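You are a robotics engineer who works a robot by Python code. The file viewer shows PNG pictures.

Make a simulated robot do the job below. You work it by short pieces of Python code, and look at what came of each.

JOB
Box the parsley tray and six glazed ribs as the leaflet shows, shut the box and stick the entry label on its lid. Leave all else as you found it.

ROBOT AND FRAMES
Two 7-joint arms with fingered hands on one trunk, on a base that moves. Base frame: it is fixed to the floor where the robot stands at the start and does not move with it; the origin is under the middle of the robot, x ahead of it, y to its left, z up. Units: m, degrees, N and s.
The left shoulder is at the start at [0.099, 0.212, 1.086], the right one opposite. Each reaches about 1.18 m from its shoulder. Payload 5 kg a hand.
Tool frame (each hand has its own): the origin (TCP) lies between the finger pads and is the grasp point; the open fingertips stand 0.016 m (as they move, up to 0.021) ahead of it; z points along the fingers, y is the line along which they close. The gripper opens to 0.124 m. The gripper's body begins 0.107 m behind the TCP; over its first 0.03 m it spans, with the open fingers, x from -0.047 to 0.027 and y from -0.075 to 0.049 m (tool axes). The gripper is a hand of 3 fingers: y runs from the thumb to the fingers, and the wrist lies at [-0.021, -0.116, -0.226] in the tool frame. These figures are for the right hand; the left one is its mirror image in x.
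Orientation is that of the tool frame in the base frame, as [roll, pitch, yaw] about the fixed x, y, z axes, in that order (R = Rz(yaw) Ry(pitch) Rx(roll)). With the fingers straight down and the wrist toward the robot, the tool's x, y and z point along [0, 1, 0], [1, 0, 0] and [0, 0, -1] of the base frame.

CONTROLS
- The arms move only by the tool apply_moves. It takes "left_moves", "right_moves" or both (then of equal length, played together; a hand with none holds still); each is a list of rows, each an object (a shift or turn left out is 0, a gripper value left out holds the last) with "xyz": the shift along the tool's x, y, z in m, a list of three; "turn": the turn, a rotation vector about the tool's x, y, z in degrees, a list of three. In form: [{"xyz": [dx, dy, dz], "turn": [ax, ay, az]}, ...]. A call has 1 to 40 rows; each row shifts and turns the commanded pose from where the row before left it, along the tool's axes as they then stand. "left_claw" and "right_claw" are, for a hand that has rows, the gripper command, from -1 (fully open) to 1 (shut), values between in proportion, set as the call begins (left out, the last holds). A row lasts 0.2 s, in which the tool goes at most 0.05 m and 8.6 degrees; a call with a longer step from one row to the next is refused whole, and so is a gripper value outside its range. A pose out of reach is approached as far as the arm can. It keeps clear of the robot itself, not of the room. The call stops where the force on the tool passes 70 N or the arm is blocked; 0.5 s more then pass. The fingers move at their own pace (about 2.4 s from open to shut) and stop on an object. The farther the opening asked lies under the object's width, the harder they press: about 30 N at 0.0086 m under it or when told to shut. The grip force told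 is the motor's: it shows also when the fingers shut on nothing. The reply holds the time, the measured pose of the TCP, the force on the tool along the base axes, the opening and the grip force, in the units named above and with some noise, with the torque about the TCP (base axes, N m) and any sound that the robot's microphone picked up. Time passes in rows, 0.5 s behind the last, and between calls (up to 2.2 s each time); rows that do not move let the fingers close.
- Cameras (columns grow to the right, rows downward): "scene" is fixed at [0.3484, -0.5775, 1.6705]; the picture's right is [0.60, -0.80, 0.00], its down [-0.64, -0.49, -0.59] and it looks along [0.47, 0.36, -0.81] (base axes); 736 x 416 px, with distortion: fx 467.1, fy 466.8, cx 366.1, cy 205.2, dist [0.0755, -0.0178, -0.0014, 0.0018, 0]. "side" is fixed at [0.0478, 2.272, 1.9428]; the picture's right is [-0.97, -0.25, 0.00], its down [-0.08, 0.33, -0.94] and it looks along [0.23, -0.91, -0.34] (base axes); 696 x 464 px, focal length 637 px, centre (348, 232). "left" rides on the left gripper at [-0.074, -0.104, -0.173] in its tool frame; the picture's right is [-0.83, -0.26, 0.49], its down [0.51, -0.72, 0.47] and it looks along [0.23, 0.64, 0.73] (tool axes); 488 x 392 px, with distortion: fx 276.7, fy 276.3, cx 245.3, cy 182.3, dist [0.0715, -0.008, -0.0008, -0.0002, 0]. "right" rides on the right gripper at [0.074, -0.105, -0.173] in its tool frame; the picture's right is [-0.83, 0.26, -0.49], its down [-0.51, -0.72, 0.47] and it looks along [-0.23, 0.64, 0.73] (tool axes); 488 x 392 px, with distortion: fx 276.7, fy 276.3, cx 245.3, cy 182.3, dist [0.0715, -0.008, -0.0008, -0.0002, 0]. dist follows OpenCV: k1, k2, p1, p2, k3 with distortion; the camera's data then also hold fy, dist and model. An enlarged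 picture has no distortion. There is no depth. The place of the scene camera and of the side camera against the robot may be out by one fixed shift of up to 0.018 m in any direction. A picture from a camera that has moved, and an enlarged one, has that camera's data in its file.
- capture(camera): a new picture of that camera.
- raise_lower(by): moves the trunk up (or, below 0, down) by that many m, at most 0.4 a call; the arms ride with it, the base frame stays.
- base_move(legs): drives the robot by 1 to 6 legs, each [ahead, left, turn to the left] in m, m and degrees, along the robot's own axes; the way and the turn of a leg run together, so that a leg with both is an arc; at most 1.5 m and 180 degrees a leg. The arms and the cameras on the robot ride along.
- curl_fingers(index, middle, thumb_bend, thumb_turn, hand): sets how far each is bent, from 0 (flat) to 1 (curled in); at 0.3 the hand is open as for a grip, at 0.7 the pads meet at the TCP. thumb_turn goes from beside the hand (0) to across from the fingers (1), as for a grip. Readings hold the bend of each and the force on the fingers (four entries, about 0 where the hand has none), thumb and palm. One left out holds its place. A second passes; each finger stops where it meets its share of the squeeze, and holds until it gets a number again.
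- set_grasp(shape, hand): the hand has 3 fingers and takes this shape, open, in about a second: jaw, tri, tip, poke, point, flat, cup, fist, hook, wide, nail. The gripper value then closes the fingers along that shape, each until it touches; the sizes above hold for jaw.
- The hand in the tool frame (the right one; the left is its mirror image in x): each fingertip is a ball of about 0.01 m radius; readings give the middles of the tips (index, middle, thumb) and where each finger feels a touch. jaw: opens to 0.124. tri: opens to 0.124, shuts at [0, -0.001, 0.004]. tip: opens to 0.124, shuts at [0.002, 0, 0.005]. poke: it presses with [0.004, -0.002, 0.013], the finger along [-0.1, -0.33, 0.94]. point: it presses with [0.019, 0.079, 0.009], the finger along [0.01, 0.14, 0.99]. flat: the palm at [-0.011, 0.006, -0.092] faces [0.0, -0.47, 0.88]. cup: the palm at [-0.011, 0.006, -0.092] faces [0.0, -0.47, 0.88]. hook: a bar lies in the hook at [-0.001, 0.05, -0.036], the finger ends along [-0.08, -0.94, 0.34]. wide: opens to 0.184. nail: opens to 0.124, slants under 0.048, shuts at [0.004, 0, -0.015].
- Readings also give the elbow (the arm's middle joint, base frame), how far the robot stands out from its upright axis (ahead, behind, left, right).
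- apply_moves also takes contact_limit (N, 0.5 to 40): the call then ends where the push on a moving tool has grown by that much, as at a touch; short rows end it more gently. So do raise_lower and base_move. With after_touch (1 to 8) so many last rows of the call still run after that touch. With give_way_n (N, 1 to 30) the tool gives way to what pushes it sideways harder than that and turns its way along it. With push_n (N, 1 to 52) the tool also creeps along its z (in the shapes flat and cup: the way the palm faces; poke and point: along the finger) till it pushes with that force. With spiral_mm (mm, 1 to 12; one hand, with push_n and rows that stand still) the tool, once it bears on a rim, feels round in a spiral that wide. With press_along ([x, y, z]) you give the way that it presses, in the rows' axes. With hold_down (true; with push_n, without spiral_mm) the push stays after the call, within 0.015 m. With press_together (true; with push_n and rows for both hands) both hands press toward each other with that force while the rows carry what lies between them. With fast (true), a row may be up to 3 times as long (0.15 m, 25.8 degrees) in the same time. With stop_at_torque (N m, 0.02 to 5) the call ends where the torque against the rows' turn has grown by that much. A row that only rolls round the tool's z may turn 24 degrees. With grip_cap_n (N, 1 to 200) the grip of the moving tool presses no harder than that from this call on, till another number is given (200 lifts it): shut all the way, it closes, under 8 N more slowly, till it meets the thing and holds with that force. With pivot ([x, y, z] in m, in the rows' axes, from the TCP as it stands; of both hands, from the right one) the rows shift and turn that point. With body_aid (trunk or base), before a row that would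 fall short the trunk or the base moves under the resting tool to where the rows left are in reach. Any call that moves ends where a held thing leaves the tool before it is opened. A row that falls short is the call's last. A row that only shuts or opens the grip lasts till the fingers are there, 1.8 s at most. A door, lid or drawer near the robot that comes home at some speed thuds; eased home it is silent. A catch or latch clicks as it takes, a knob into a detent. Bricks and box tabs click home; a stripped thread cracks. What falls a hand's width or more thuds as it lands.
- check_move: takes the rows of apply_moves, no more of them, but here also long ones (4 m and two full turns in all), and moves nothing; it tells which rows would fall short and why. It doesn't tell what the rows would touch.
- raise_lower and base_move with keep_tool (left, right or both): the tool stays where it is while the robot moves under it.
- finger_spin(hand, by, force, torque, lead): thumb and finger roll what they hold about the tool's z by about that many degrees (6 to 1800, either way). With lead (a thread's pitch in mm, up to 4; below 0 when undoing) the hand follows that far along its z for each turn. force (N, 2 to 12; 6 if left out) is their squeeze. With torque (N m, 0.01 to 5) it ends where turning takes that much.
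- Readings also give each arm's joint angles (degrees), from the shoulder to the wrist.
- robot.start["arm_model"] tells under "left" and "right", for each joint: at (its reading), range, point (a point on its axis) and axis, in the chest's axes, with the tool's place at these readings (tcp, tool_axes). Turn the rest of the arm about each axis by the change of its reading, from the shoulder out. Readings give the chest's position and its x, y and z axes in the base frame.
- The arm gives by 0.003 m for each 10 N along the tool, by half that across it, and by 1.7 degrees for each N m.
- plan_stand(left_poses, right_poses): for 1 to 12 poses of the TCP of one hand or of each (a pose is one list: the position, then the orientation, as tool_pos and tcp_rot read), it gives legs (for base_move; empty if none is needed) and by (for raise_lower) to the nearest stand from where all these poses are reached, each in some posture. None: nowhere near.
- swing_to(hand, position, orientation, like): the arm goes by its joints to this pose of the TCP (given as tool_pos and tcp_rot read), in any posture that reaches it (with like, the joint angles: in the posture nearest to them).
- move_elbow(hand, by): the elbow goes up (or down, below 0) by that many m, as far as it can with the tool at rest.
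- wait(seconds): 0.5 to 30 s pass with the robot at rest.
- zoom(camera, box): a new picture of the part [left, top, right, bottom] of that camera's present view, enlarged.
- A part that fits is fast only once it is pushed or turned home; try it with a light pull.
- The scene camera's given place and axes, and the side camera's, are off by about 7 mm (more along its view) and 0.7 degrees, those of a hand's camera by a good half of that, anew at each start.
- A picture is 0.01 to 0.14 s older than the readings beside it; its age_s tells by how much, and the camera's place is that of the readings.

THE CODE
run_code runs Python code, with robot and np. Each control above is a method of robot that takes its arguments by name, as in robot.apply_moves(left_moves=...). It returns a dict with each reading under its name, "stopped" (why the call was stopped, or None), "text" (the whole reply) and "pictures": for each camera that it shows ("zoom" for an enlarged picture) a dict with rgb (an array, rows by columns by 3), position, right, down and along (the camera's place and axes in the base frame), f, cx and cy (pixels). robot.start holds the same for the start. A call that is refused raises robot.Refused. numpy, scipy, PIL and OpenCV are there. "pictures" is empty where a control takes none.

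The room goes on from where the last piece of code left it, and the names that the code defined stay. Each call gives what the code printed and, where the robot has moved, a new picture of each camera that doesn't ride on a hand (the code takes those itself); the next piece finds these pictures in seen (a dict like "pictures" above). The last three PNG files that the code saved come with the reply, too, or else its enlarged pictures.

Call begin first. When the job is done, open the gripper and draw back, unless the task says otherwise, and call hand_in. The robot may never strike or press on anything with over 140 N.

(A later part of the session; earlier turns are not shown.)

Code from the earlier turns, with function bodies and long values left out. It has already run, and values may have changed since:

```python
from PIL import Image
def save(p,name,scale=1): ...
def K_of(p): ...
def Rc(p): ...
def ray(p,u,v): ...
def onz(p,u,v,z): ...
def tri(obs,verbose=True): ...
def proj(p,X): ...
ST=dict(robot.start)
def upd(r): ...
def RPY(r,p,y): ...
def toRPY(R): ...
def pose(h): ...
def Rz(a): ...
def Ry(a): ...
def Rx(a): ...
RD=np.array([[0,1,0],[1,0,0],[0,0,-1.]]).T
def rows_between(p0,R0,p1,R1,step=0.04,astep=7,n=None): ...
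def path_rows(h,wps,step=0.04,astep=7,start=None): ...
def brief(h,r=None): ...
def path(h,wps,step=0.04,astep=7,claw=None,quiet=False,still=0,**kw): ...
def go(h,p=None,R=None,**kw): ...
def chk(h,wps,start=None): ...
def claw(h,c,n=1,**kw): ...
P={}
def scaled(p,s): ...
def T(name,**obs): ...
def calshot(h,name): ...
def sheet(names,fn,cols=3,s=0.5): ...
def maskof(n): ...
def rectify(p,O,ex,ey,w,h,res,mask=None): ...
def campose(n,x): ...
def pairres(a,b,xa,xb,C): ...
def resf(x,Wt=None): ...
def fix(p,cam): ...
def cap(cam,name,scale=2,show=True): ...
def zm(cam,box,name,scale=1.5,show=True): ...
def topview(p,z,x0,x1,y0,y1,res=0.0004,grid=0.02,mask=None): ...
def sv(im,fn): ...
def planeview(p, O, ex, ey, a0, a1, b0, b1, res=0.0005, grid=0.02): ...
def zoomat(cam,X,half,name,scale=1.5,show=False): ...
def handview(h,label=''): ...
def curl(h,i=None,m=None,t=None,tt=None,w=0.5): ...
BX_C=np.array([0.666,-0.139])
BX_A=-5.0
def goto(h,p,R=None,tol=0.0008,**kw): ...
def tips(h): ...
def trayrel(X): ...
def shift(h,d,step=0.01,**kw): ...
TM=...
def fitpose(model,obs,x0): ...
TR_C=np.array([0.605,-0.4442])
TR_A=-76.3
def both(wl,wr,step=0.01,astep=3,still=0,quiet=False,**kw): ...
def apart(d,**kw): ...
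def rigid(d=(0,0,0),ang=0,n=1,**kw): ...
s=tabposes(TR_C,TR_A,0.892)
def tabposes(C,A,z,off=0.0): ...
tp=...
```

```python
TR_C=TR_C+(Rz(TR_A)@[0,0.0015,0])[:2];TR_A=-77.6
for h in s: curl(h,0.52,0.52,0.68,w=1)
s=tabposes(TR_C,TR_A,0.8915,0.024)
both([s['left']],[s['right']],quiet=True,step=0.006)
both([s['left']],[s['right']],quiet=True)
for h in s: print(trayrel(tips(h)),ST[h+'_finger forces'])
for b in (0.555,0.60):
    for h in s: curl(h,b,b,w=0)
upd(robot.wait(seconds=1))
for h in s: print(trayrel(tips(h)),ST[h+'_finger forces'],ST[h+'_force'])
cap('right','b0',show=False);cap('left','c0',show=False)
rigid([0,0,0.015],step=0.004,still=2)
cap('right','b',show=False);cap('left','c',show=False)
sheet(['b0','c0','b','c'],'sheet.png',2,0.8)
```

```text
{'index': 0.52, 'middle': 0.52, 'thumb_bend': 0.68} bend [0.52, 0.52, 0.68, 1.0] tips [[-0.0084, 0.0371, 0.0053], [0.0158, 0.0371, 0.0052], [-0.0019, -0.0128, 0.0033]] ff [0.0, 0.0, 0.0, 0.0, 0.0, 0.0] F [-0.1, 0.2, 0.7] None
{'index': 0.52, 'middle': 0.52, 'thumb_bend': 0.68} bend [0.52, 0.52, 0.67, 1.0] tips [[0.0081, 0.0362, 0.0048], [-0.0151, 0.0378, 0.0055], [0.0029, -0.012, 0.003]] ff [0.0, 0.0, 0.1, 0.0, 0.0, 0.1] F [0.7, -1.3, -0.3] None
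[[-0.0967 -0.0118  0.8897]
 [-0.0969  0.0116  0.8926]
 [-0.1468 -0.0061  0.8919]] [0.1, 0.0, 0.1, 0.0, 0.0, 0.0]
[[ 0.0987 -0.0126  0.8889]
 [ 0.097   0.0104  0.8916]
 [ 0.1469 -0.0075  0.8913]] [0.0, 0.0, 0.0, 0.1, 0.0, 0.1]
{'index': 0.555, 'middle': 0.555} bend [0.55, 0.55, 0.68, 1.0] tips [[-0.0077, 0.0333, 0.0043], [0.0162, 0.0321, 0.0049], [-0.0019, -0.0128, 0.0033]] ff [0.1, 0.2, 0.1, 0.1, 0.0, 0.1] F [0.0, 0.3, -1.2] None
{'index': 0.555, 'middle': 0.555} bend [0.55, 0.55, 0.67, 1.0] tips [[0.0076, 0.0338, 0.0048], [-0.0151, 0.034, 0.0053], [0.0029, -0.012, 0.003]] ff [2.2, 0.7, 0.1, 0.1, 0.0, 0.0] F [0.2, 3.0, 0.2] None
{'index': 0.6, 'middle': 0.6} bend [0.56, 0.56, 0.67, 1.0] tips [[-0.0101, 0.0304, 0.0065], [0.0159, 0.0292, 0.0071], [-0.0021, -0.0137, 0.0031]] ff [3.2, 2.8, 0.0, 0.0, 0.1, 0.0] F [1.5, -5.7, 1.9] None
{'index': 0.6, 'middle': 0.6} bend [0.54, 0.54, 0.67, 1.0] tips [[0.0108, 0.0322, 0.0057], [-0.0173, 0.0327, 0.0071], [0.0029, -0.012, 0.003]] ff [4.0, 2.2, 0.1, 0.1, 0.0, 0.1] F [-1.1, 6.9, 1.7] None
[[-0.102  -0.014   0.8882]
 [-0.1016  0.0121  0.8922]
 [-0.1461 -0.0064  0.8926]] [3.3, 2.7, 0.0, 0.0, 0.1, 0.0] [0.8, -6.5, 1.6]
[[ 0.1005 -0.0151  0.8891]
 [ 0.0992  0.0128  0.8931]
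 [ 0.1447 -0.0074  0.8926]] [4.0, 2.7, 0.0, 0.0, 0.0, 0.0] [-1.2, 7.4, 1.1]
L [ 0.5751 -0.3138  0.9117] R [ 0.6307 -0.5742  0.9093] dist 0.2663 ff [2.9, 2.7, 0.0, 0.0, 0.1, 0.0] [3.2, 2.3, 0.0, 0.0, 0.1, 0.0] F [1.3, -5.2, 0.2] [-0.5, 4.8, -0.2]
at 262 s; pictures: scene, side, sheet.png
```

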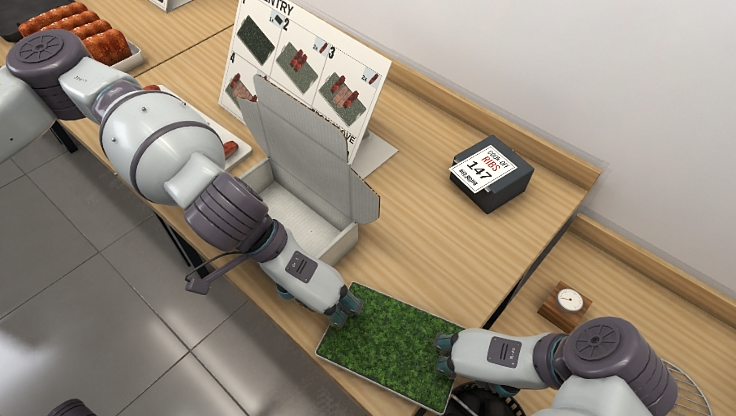

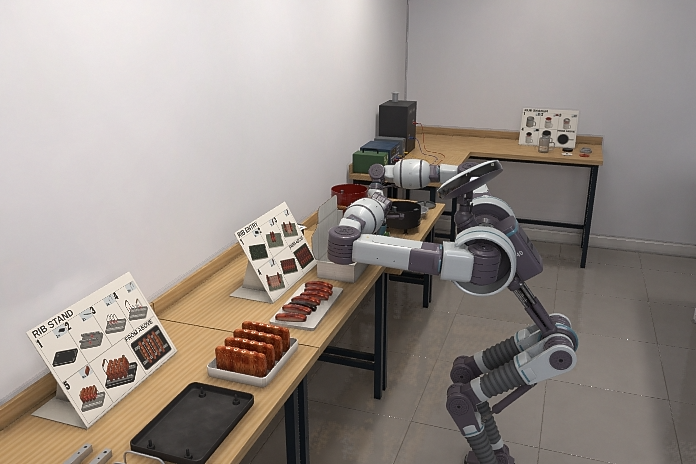

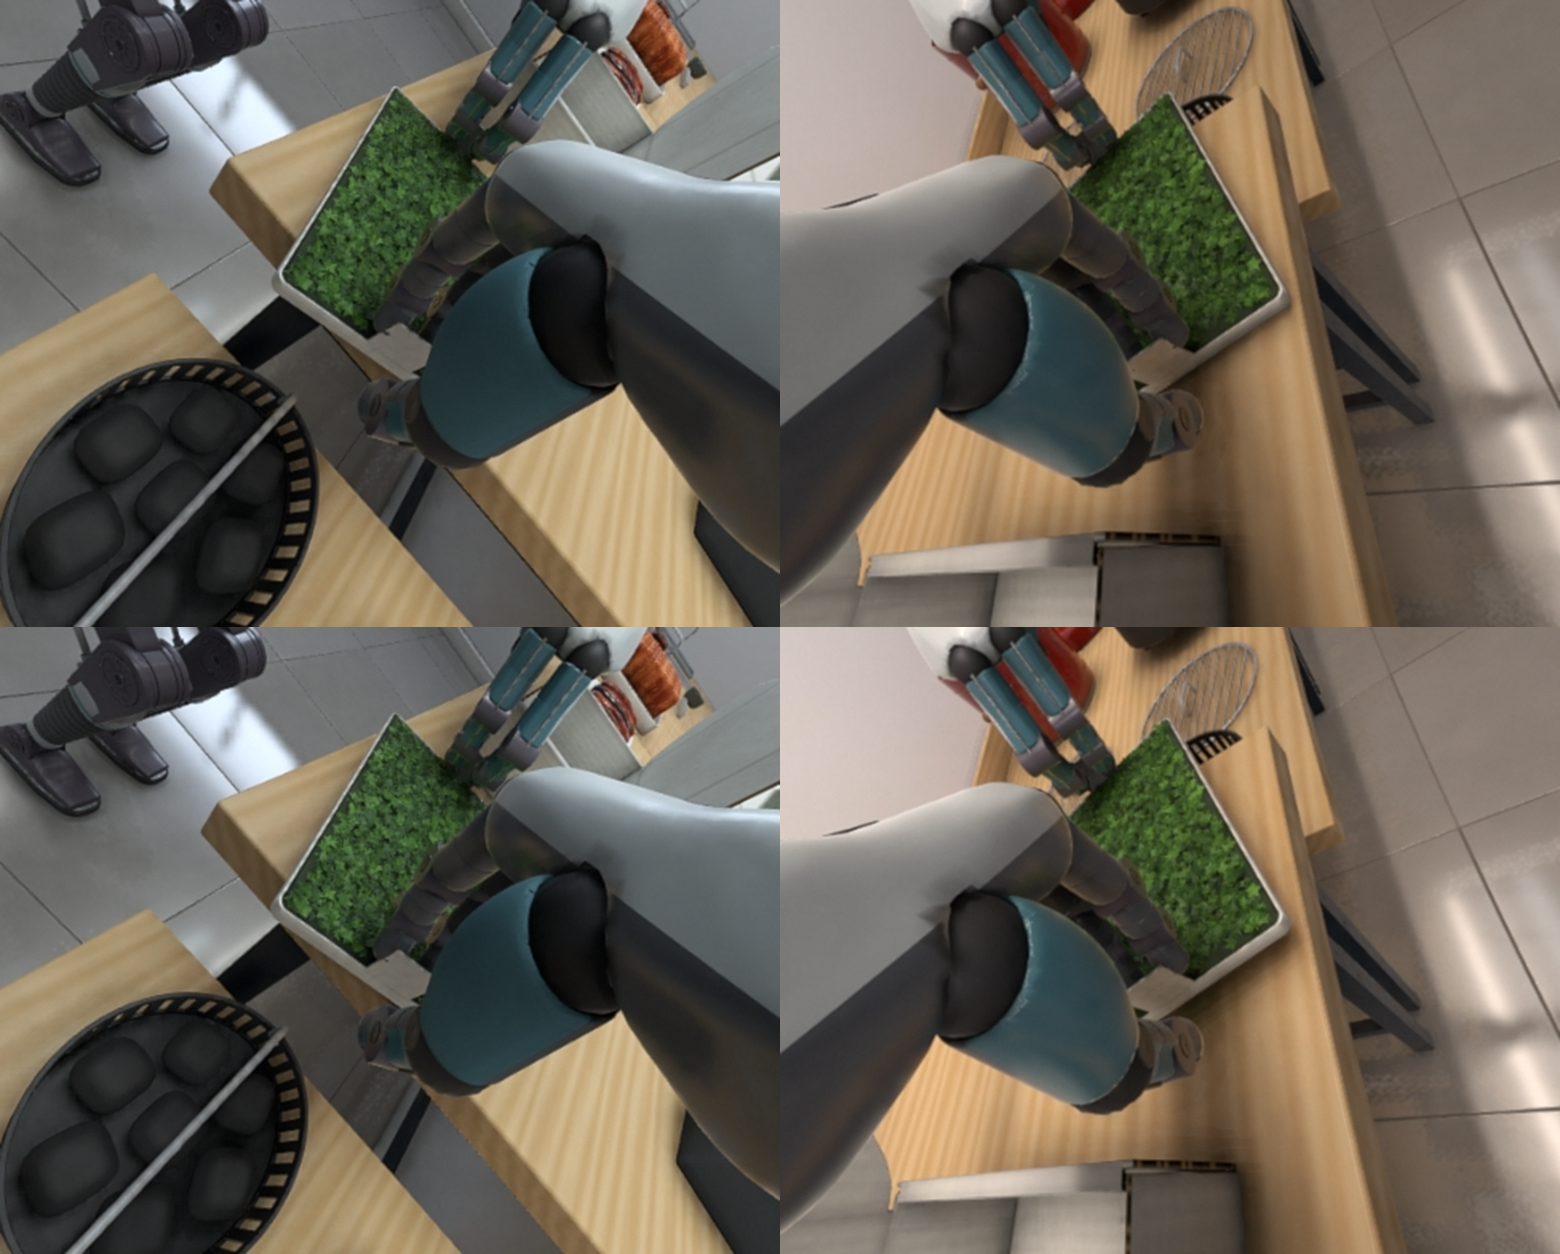

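```python
rigid([0.03,-0.005,0],step=0.006,still=2)
rigid([-0.015,0,0.005],ang=-6,n=3,step=0.006,astep=1.5,still=2)
upd(robot.wait(seconds=4));print(ST['left_fingertips'],ST['right_fingertips'],ST['left_finger forces'],ST['right_finger forces'],ST['left_force'],ST['right_force'])
cap('right','b',show=False);cap('left','c',show=False)
sheet(['b0','c0','b','c'],'sheet.png',2,0.8)
```

```text
L [ 0.6023 -0.3221  0.9103] R [ 0.659  -0.58    0.9083] dist 0.2641 ff [3.2, 3.0, 0.1, 0.0, 0.1, 0.0] [2.8, 3.2, 0.1, 0.1, 0.1, 0.1] F [2.0, -6.5, -0.2] [-1.2, 4.9, 0.0]
L [ 0.602  -0.3183  0.9152] R [ 0.6295 -0.5819  0.9133] dist 0.265 ff [2.6, 3.0, 0.0, 0.0, 0.0, 0.0] [3.0, 2.6, 0.0, 0.1, 0.0, 0.0] F [0.3, -5.5, -1.7] [0.4, 6.2, -0.3]
[[-0.0095, 0.0301, 0.006], [0.0151, 0.0307, 0.007], [-0.0021, -0.0137, 0.0031]] [[0.0105, 0.0318, 0.0063], [-0.0162, 0.0315, 0.0068], [0.0029, -0.012, 0.003]] [2.4, 3.5, 0.1, 0.0, 0.1, 0.1] [2.9, 2.8, 0.0, 0.0, 0.0, 0.0] [0.8, -6.2, -0.5] [-0.3, 5.9, -0.3]
at 270 s; pictures: scene, side, sheet.png
```

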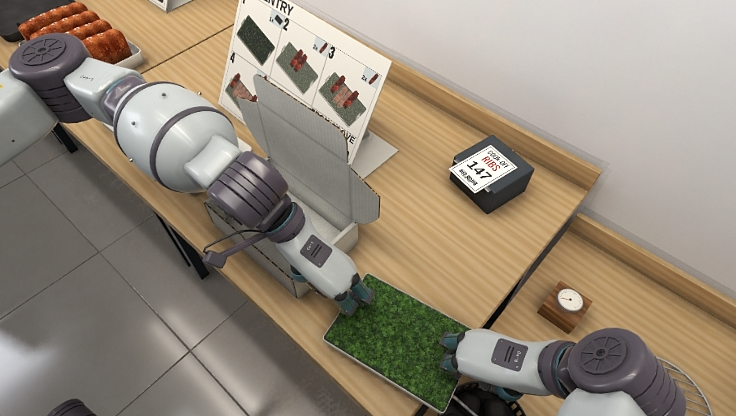

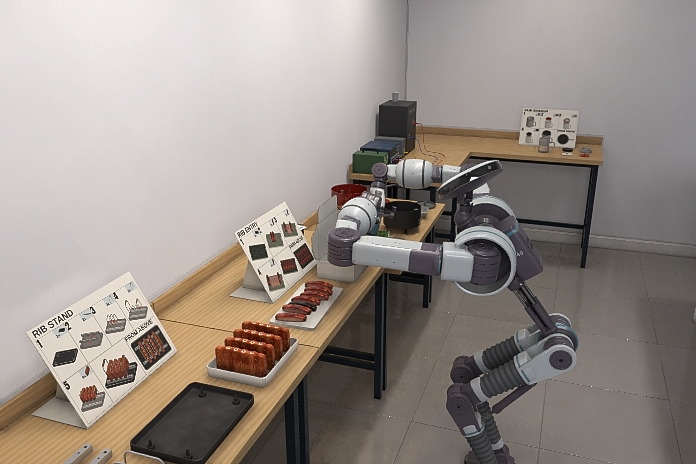

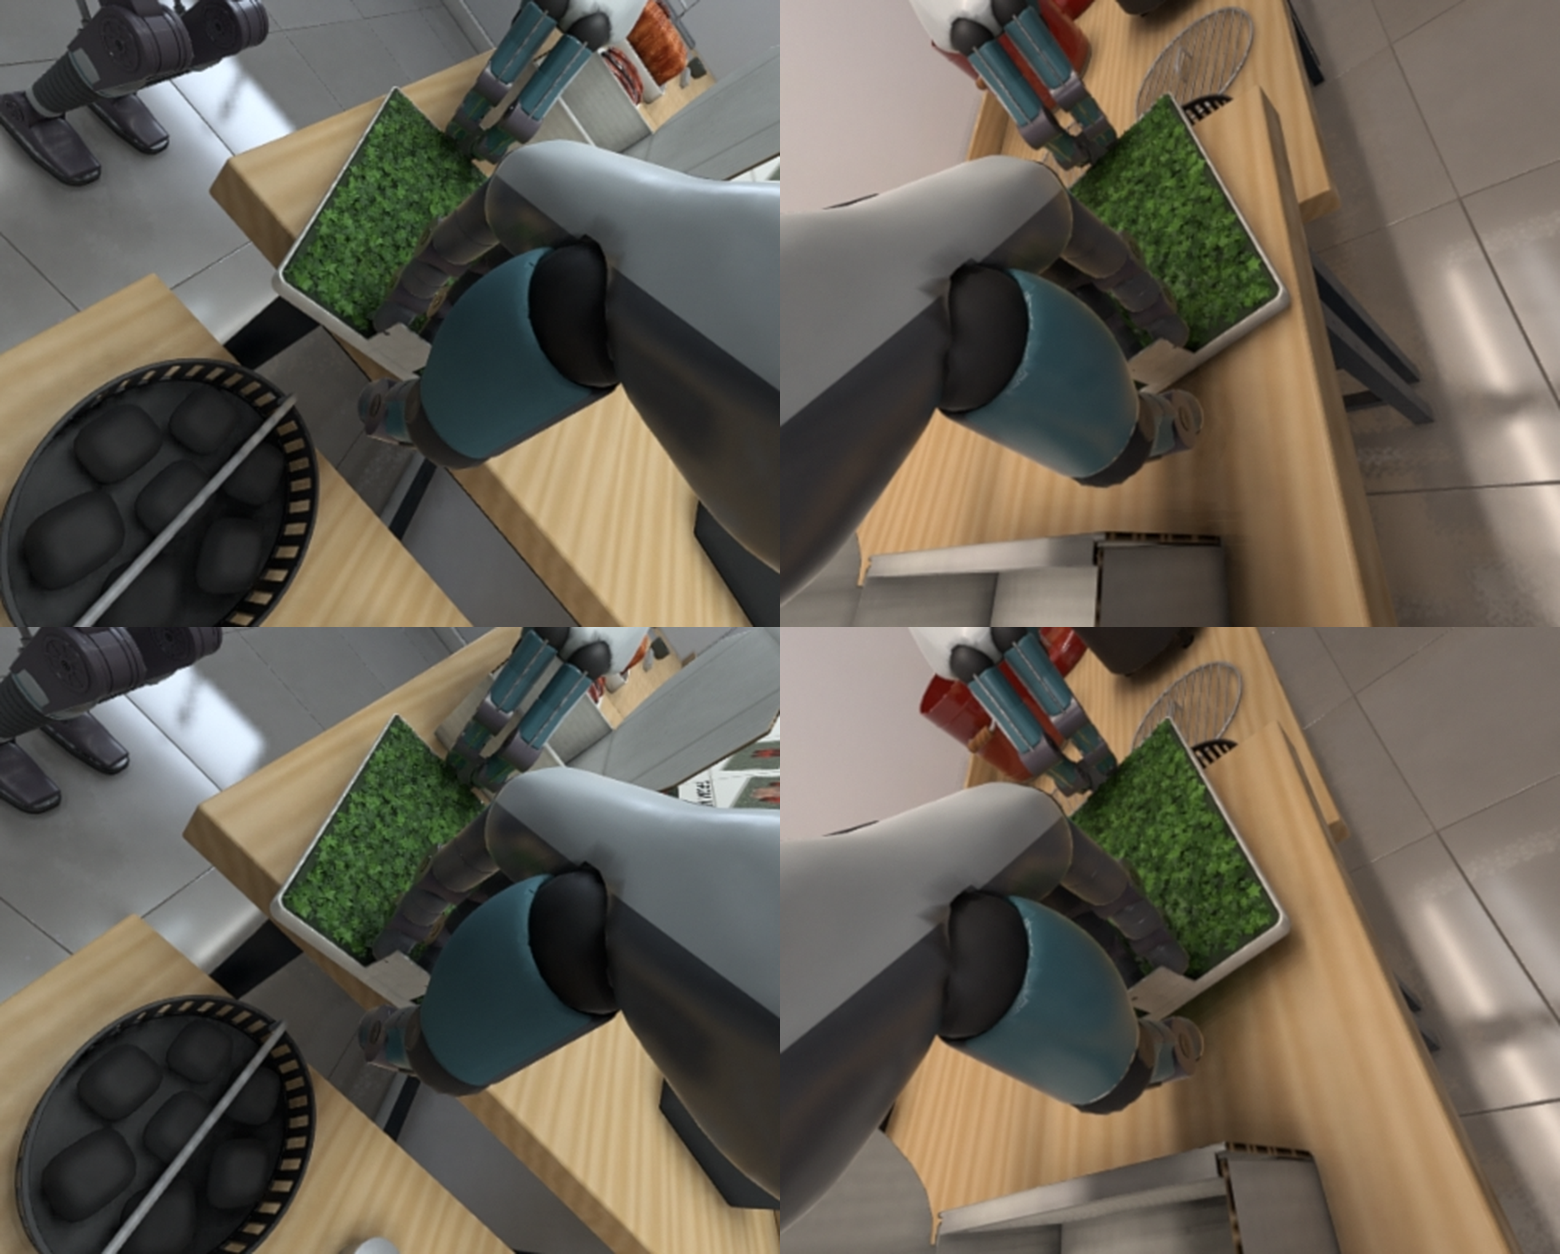

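```python
def okhold(): return sum(ST['left_finger forces'][:2])>3.5 and sum(ST['right_finger forces'][:2])>3.5
for d,a in [([0,0.0,0.068],0),([0.012,0.08,0],-5.5),([0.005,0.08,0],-5.5),([0.005,0.08,0],0),([0.007,0.072,0],0)]:
    r=rigid(d,ang=a,n=2,step=0.008,astep=1.5,still=1)
    if r.get('stopped') or not okhold(): print('HALT');break
zoomat('scene',[0.66,-0.14,0.95],0.15,'a',1.5,True);cap('right','b');cap('left','c')
```

```text
L [ 0.6013 -0.3178  0.9832] R [ 0.6311 -0.5811  0.9819] dist 0.265 ff [2.2, 3.5, 0.0, 0.0, 0.1, 0.0] [2.8, 2.8, 0.0, 0.1, 0.0, 0.0] F [0.9, -6.2, -1.2] [0.3, 5.8, -0.7]
L [ 0.6265 -0.2388  0.984 ] R [ 0.63   -0.5025  0.9815] dist 0.2637 ff [2.1, 3.3, 0.0, 0.1, 0.0, 0.0] [2.5, 2.7, 0.0, 0.0, 0.0, 0.0] F [1.1, -5.2, 0.5] [0.2, 5.5, -0.2]
L [ 0.6437 -0.1582  0.9839] R [ 0.6237 -0.421   0.9797] dist 0.2636 ff [2.8, 3.8, 0.1, 0.0, 0.0, 0.1] [3.1, 3.4, 0.0, 0.1, 0.0, 0.0] F [-0.9, -7.2, -0.1] [1.1, 7.0, -0.1]
L [ 0.6479 -0.078   0.9838] R [ 0.6266 -0.3428  0.9825] dist 0.2657 ff [3.4, 4.5, 0.0, 0.0, 0.0, 0.0] [4.0, 4.0, 0.1, 0.0, 0.0, 0.0] F [-1.7, -8.5, -0.4] [0.9, 8.0, -0.6]
L [ 0.6559 -0.0079  0.9823] R [ 0.6332 -0.2699  0.9808] dist 0.263 ff [1.9, 2.8, 0.1, 0.0, 0.0, 0.0] [2.4, 2.4, 0.0, 0.1, 0.0, 0.1] F [-1.3, -4.1, -0.1] [0.1, 5.0, -0.2]
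at 284 s; pictures: scene, side, a.png, b.png, c.png
```

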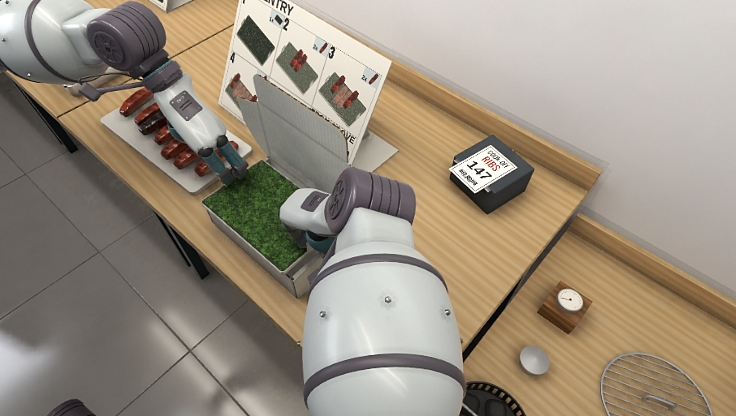

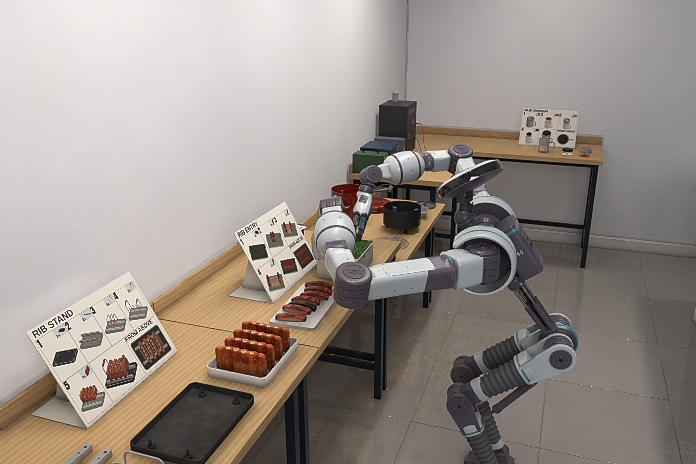

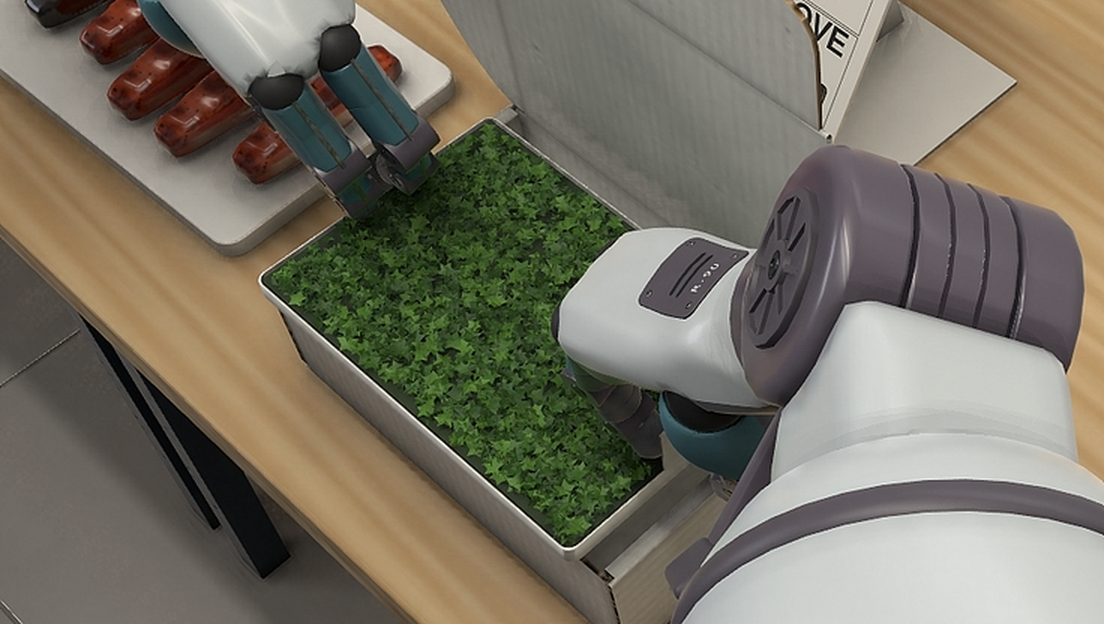

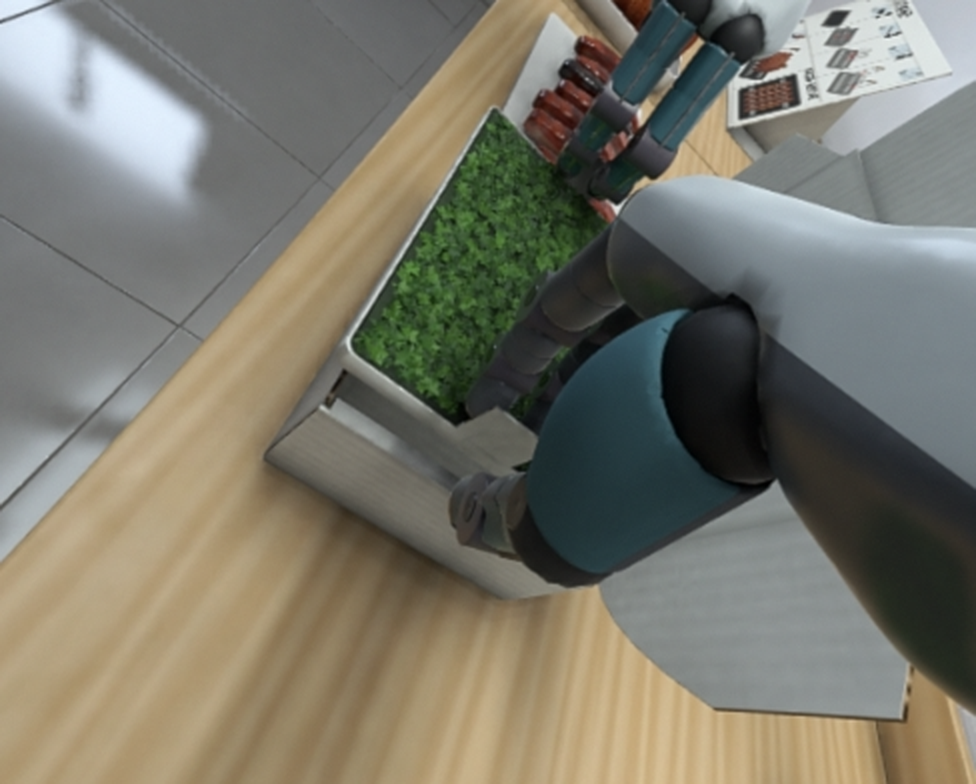

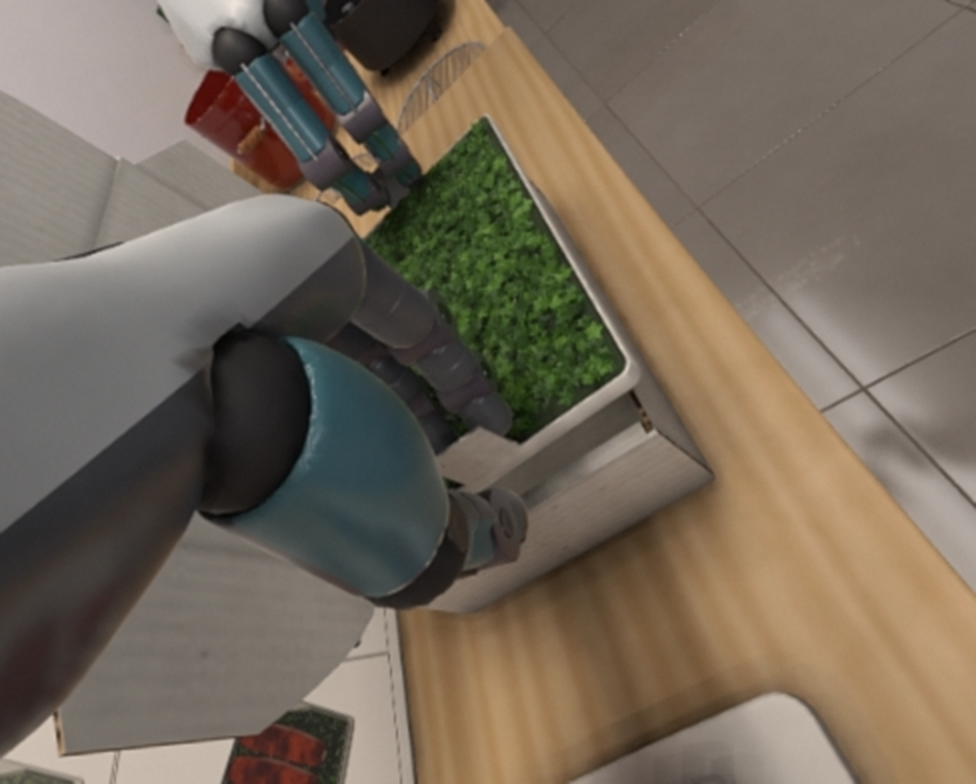

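```python
tp,tR=fitpose(TM,[('a','NR',(260,278)),('a','NL',(491,118)),('a','FR',(568,549)),('b','NR',(496,107)),('b','FR',(345,342)),('c','NR',(630,366)),('c','FR',(486,116))],[0.645,-0.139,0.95,0,0,-95])
BM={'FLt':[-0.0795,0.124,0.071],'FRt':[-0.0795,-0.124,0.071],'BLt':[0.0795,0.124,0.071],'BRt':[0.0795,-0.124,0.071],'FLb':[-0.0795,0.124,0],'FRb':[-0.0795,-0.124,0],'BLb':[0.0795,0.124,0],'BRb':[0.0795,-0.124,0]}
from PIL import ImageDraw
def overlay(n,segs,fn=None,col=(255,255,0),im=None):
    im=im or Image.fromarray(P[n]['rgb'].astype(np.uint8));d=ImageDraw.Draw(im)
    for a,b in segs:
        X=np.linspace(np.array(a,float),np.array(b,float),12)
        if ((X-P[n]['position'])@P[n]['along']).min()<0.02: continue
        d.line([tuple(x) for x in proj(P[n],X)],fill=col,width=1)
    if fn: im.save(fn)
    return im
def boxsegs(C,A,z0=0.865):
    W=lambda v:np.r_[C,z0]+Rz(A)@np.array(v,float);S=[]
    for a,b in [('FLt','FRt'),('FRt','BRt'),('BRt','BLt'),('BLt','FLt'),('FLb','FRb'),('FRb','BRb'),('FLb','BLb'),('FLt','FLb'),('FRt','FRb'),('BRt','BRb'),('BLt','BLb')]: S.append((W(BM[a]),W(BM[b])))
    for s in (1,-1): S.append((W([-0.0775,s*0.1155,0.071]),W([0.0775,s*0.1155,0.071])))
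    return S
for n in 'abc': overlay(n,boxsegs(BX_C,BX_A),n+'.png')
```

```text
pose [  0.6488  -0.1368   0.9498  -2.773    0.0871 -95.0603] res [-2.9 -0.7 -2.   0.4 -1.2  0.8 -5.8 -5.3 -3.1  2.1 -3.5  5.5 -4.6 -1.2]
at 284 s; pictures: a.png, b.png, c.png
```

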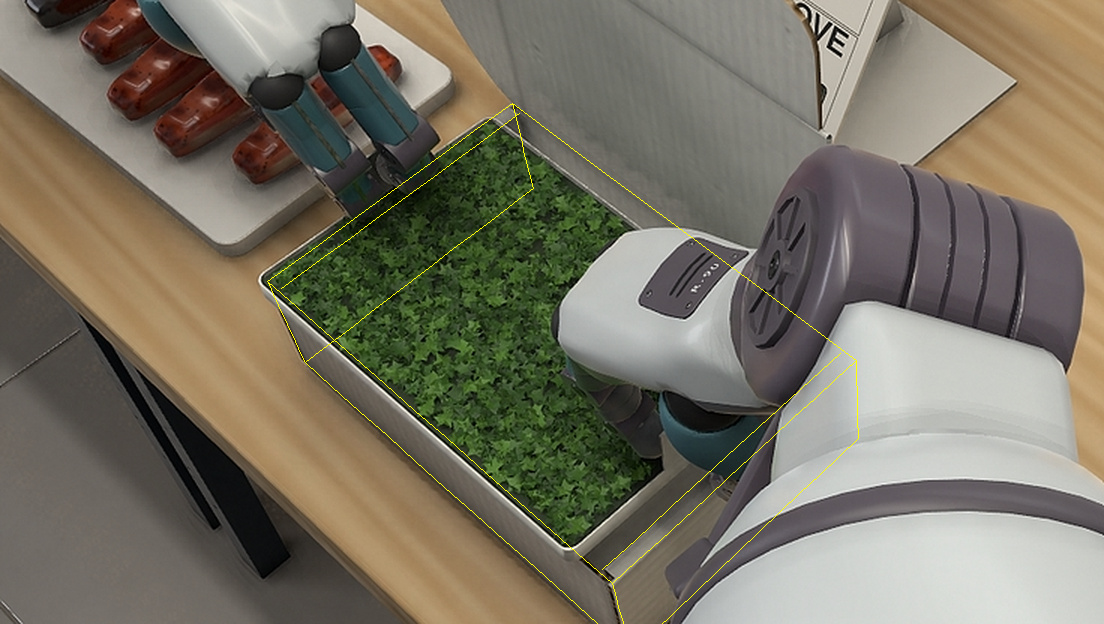

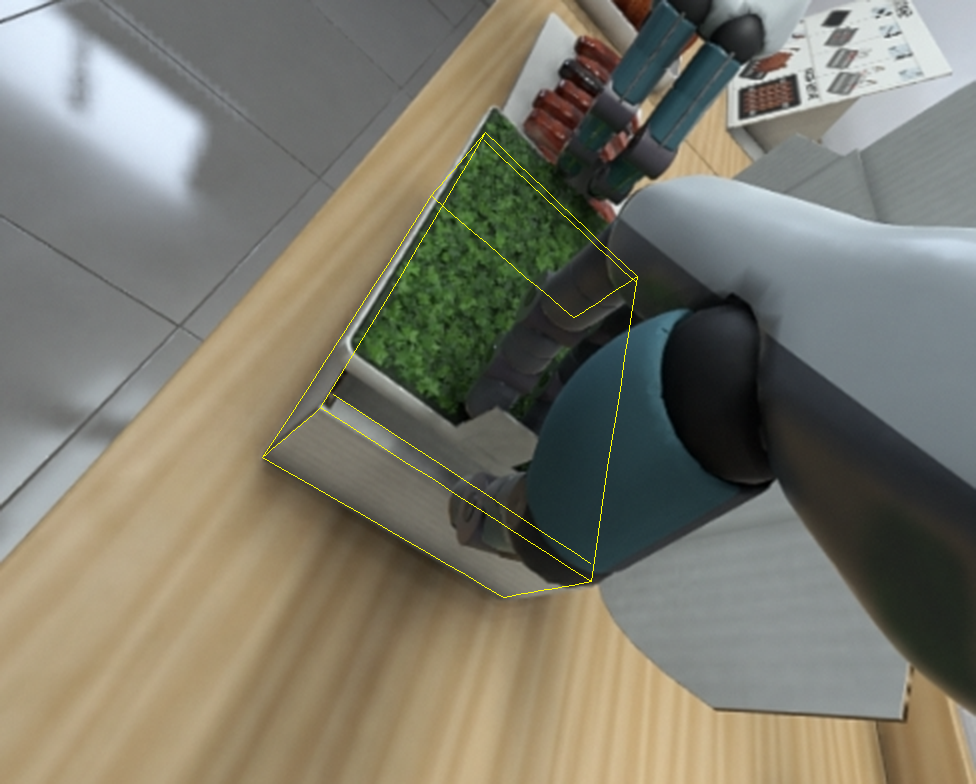

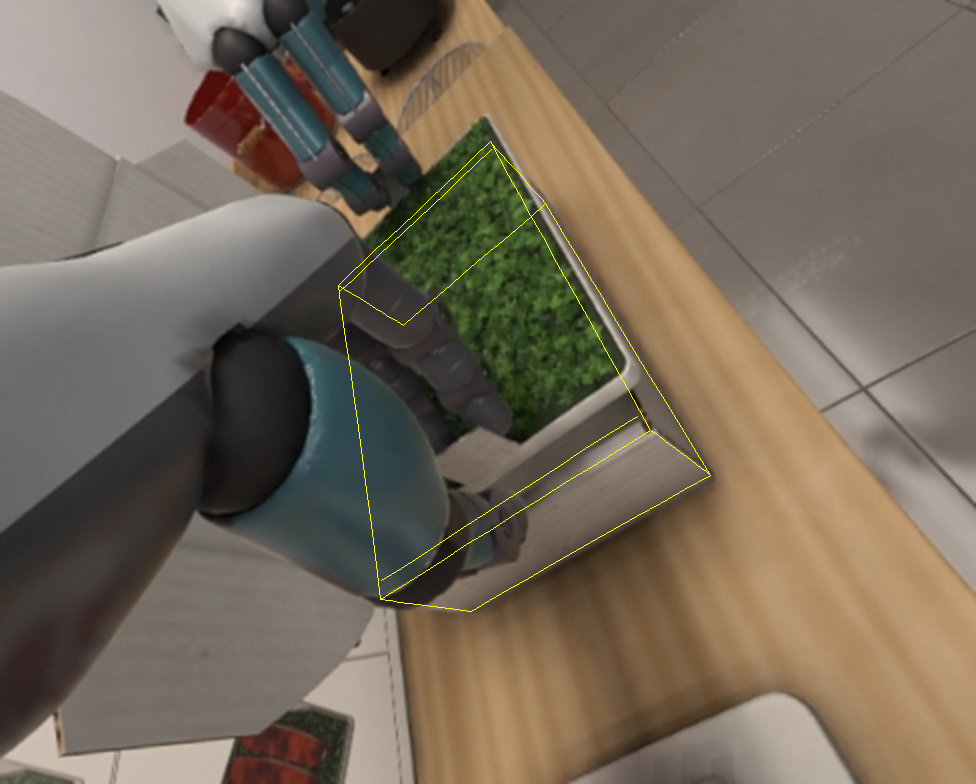

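```python
rigid([0.017,-0.0022,-0.006],step=0.005,still=1)
r=rigid([0,0,-0.025],step=0.004,still=1,contact_limit=3)
zoomat('scene',[0.66,-0.14,0.95],0.15,'a',1.5,True);cap('right','b');cap('left','c')
```

```text
L [ 0.6718 -0.0097  0.9776] R [ 0.6518 -0.2725  0.9763] dist 0.2636 ff [2.6, 3.4, 0.1, 0.1, 0.0, 0.1] [3.1, 2.9, 0.0, 0.0, 0.1, 0.0] F [0.4, -5.2, -1.8] [1.5, 5.8, -0.5]
L [ 0.6716 -0.0094  0.9511] R [ 0.6495 -0.2714  0.9509] dist 0.2629 ff [2.6, 3.8, 0.0, 0.0, 0.0, 0.1] [3.4, 3.2, 0.0, 0.0, 0.1, 0.1] F [-0.6, -5.7, -1.2] [2.1, 6.8, -1.0]
at 287 s; pictures: scene, side, a.png, b.png, c.png
```

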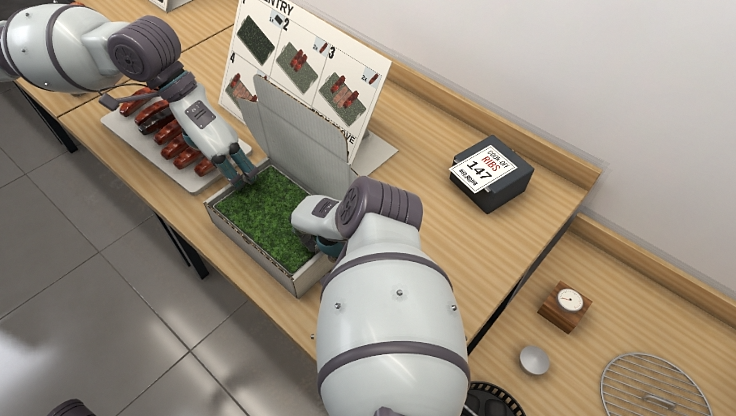

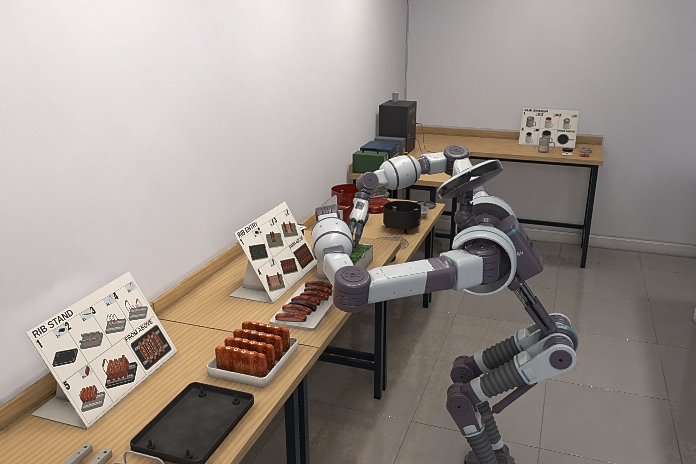

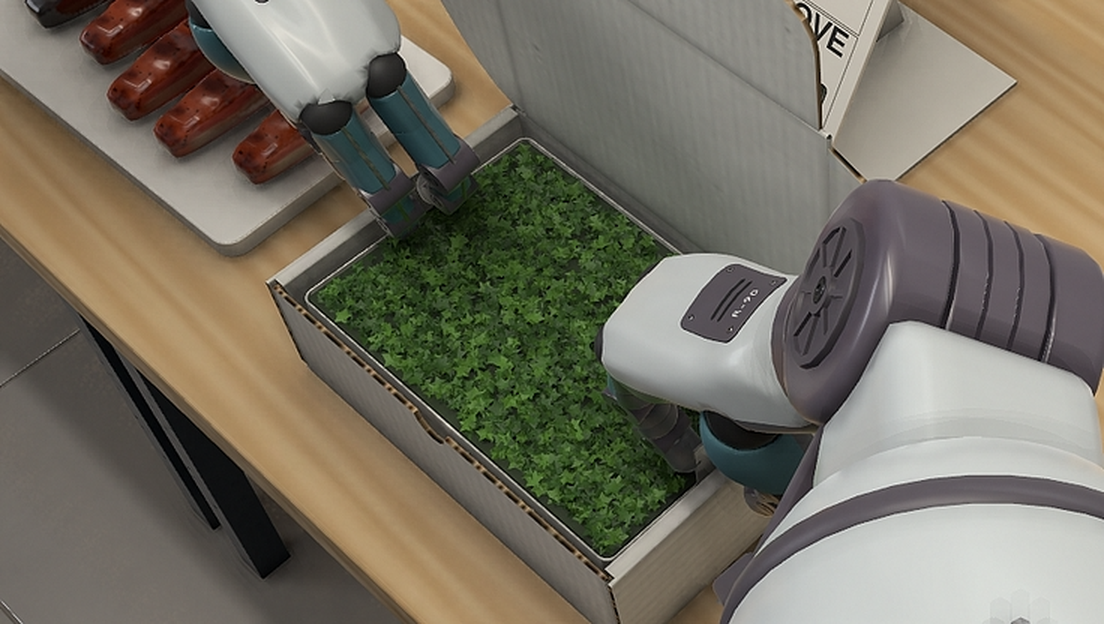

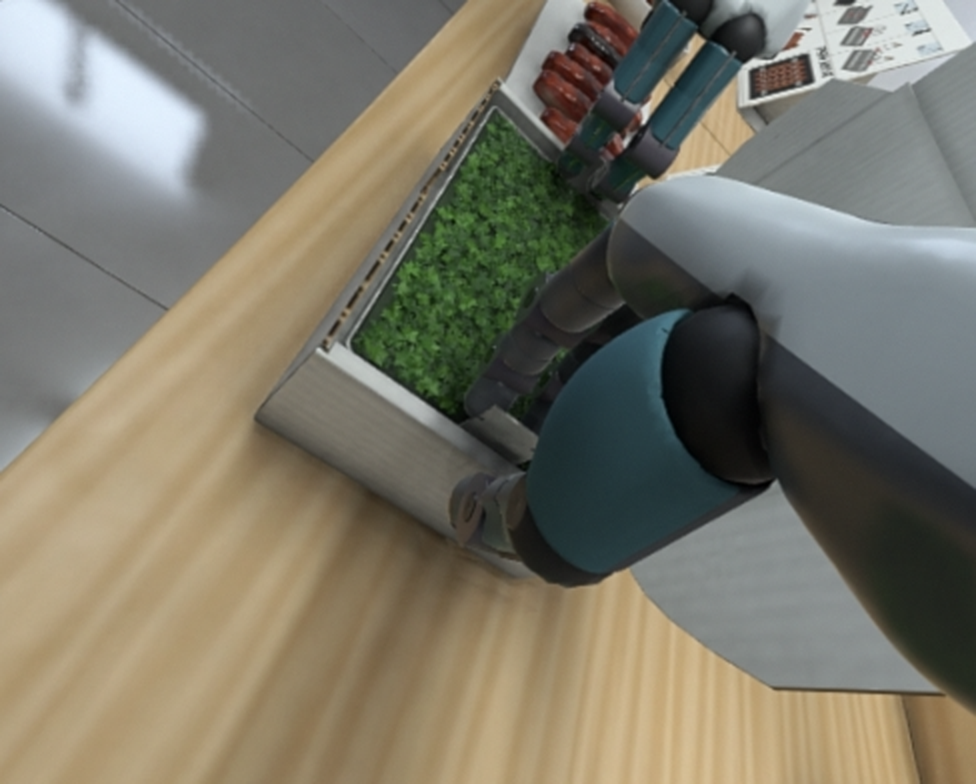

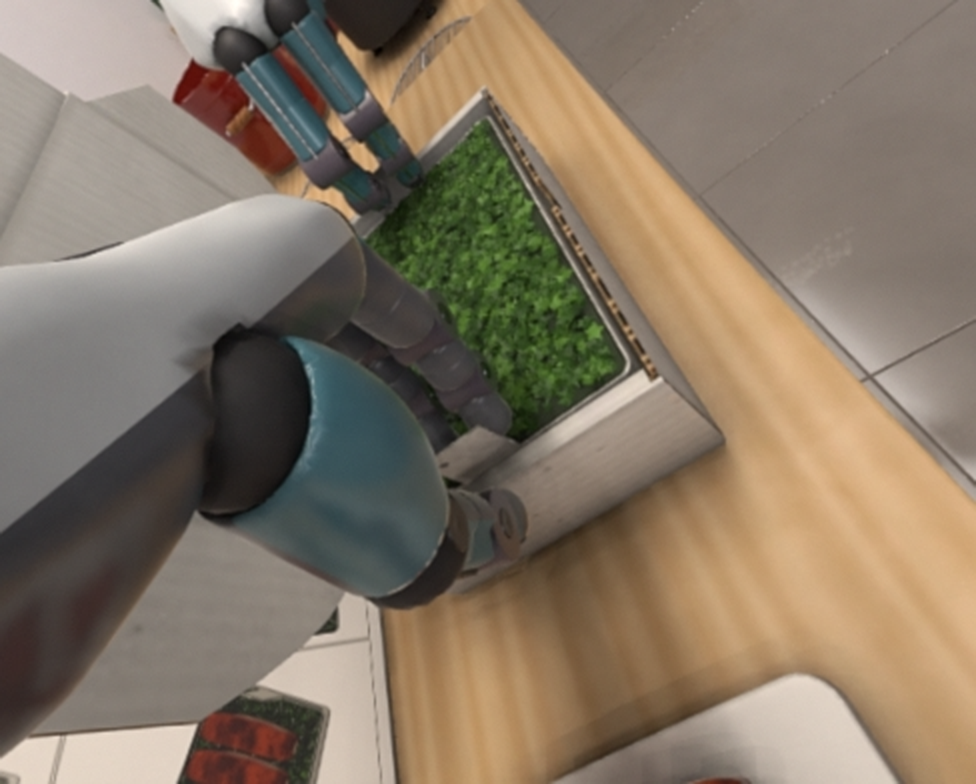

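```python
r=rigid([0,0,-0.045],step=0.005,still=1,contact_limit=4)
r=rigid([0,0,-0.009],step=0.0015,still=2,contact_limit=3)
cap('right','b',show=False);cap('left','c',show=False);sheet(['b','c'],'sheet.png',2,0.8)
zoomat('scene',[0.66,-0.14,0.92],0.15,'a',1.5,True)
```

```text
L [ 0.6743 -0.0079  0.9058] R [ 0.6516 -0.272   0.9054] dist 0.2651 ff [2.3, 3.6, 0.0, 0.0, 0.0, 0.0] [3.0, 3.0, 0.1, 0.0, 0.0, 0.1] F [0.0, -6.1, -1.0] [1.2, 5.9, -0.1]
left t=292.0 pos=[ 0.6729 -0.0095  0.8994] rot=[179.8  -8.1  -4.6] F=[-0.6, -4.6, 1.1] T=[-0.06, -0.02, -0.04] w=0.0283 g=2.4 ff=[1.9, 2.7, 0.0, 0.0, 0.1, 0.0]
right t=292.0 pos=[ 0.6508 -0.2714  0.899 ] rot=[179.8   8.1 175.5] F=[0.5, 4.1, 0.0] T=[0.01, 0.0, -0.05] w=0.0302 g=2.4 ff=[2.4, 2.3, 0.0, 0.0, 0.0, 0.1]
  STOPPED: stopped in row 8 (right hand): the force on the tool changed by as much as was asked; the commanded pose now lies on the row's line, as far along as the tool got
  >> left joints allow a turn about the tool's z of: [160.0, -190.0]
  >> right joints allow a turn about the tool's z of: [40.0, -150.0]
  >> stopped in row 8 (right hand): the force on the tool changed by as much as was asked; the commanded pose now lies on the row's line, as far along as the tool got
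L [ 0.6729 -0.0095  0.8994] R [ 0.6508 -0.2714  0.899 ] dist 0.2628 ff [1.9, 2.7, 0.0, 0.0, 0.1, 0.0] [2.4, 2.3, 0.0, 0.0, 0.0, 0.1] F [-0.6, -4.6, 1.1] [0.5, 4.1, 0.0]
at 292 s; pictures: scene, side, sheet.png, a.png
```

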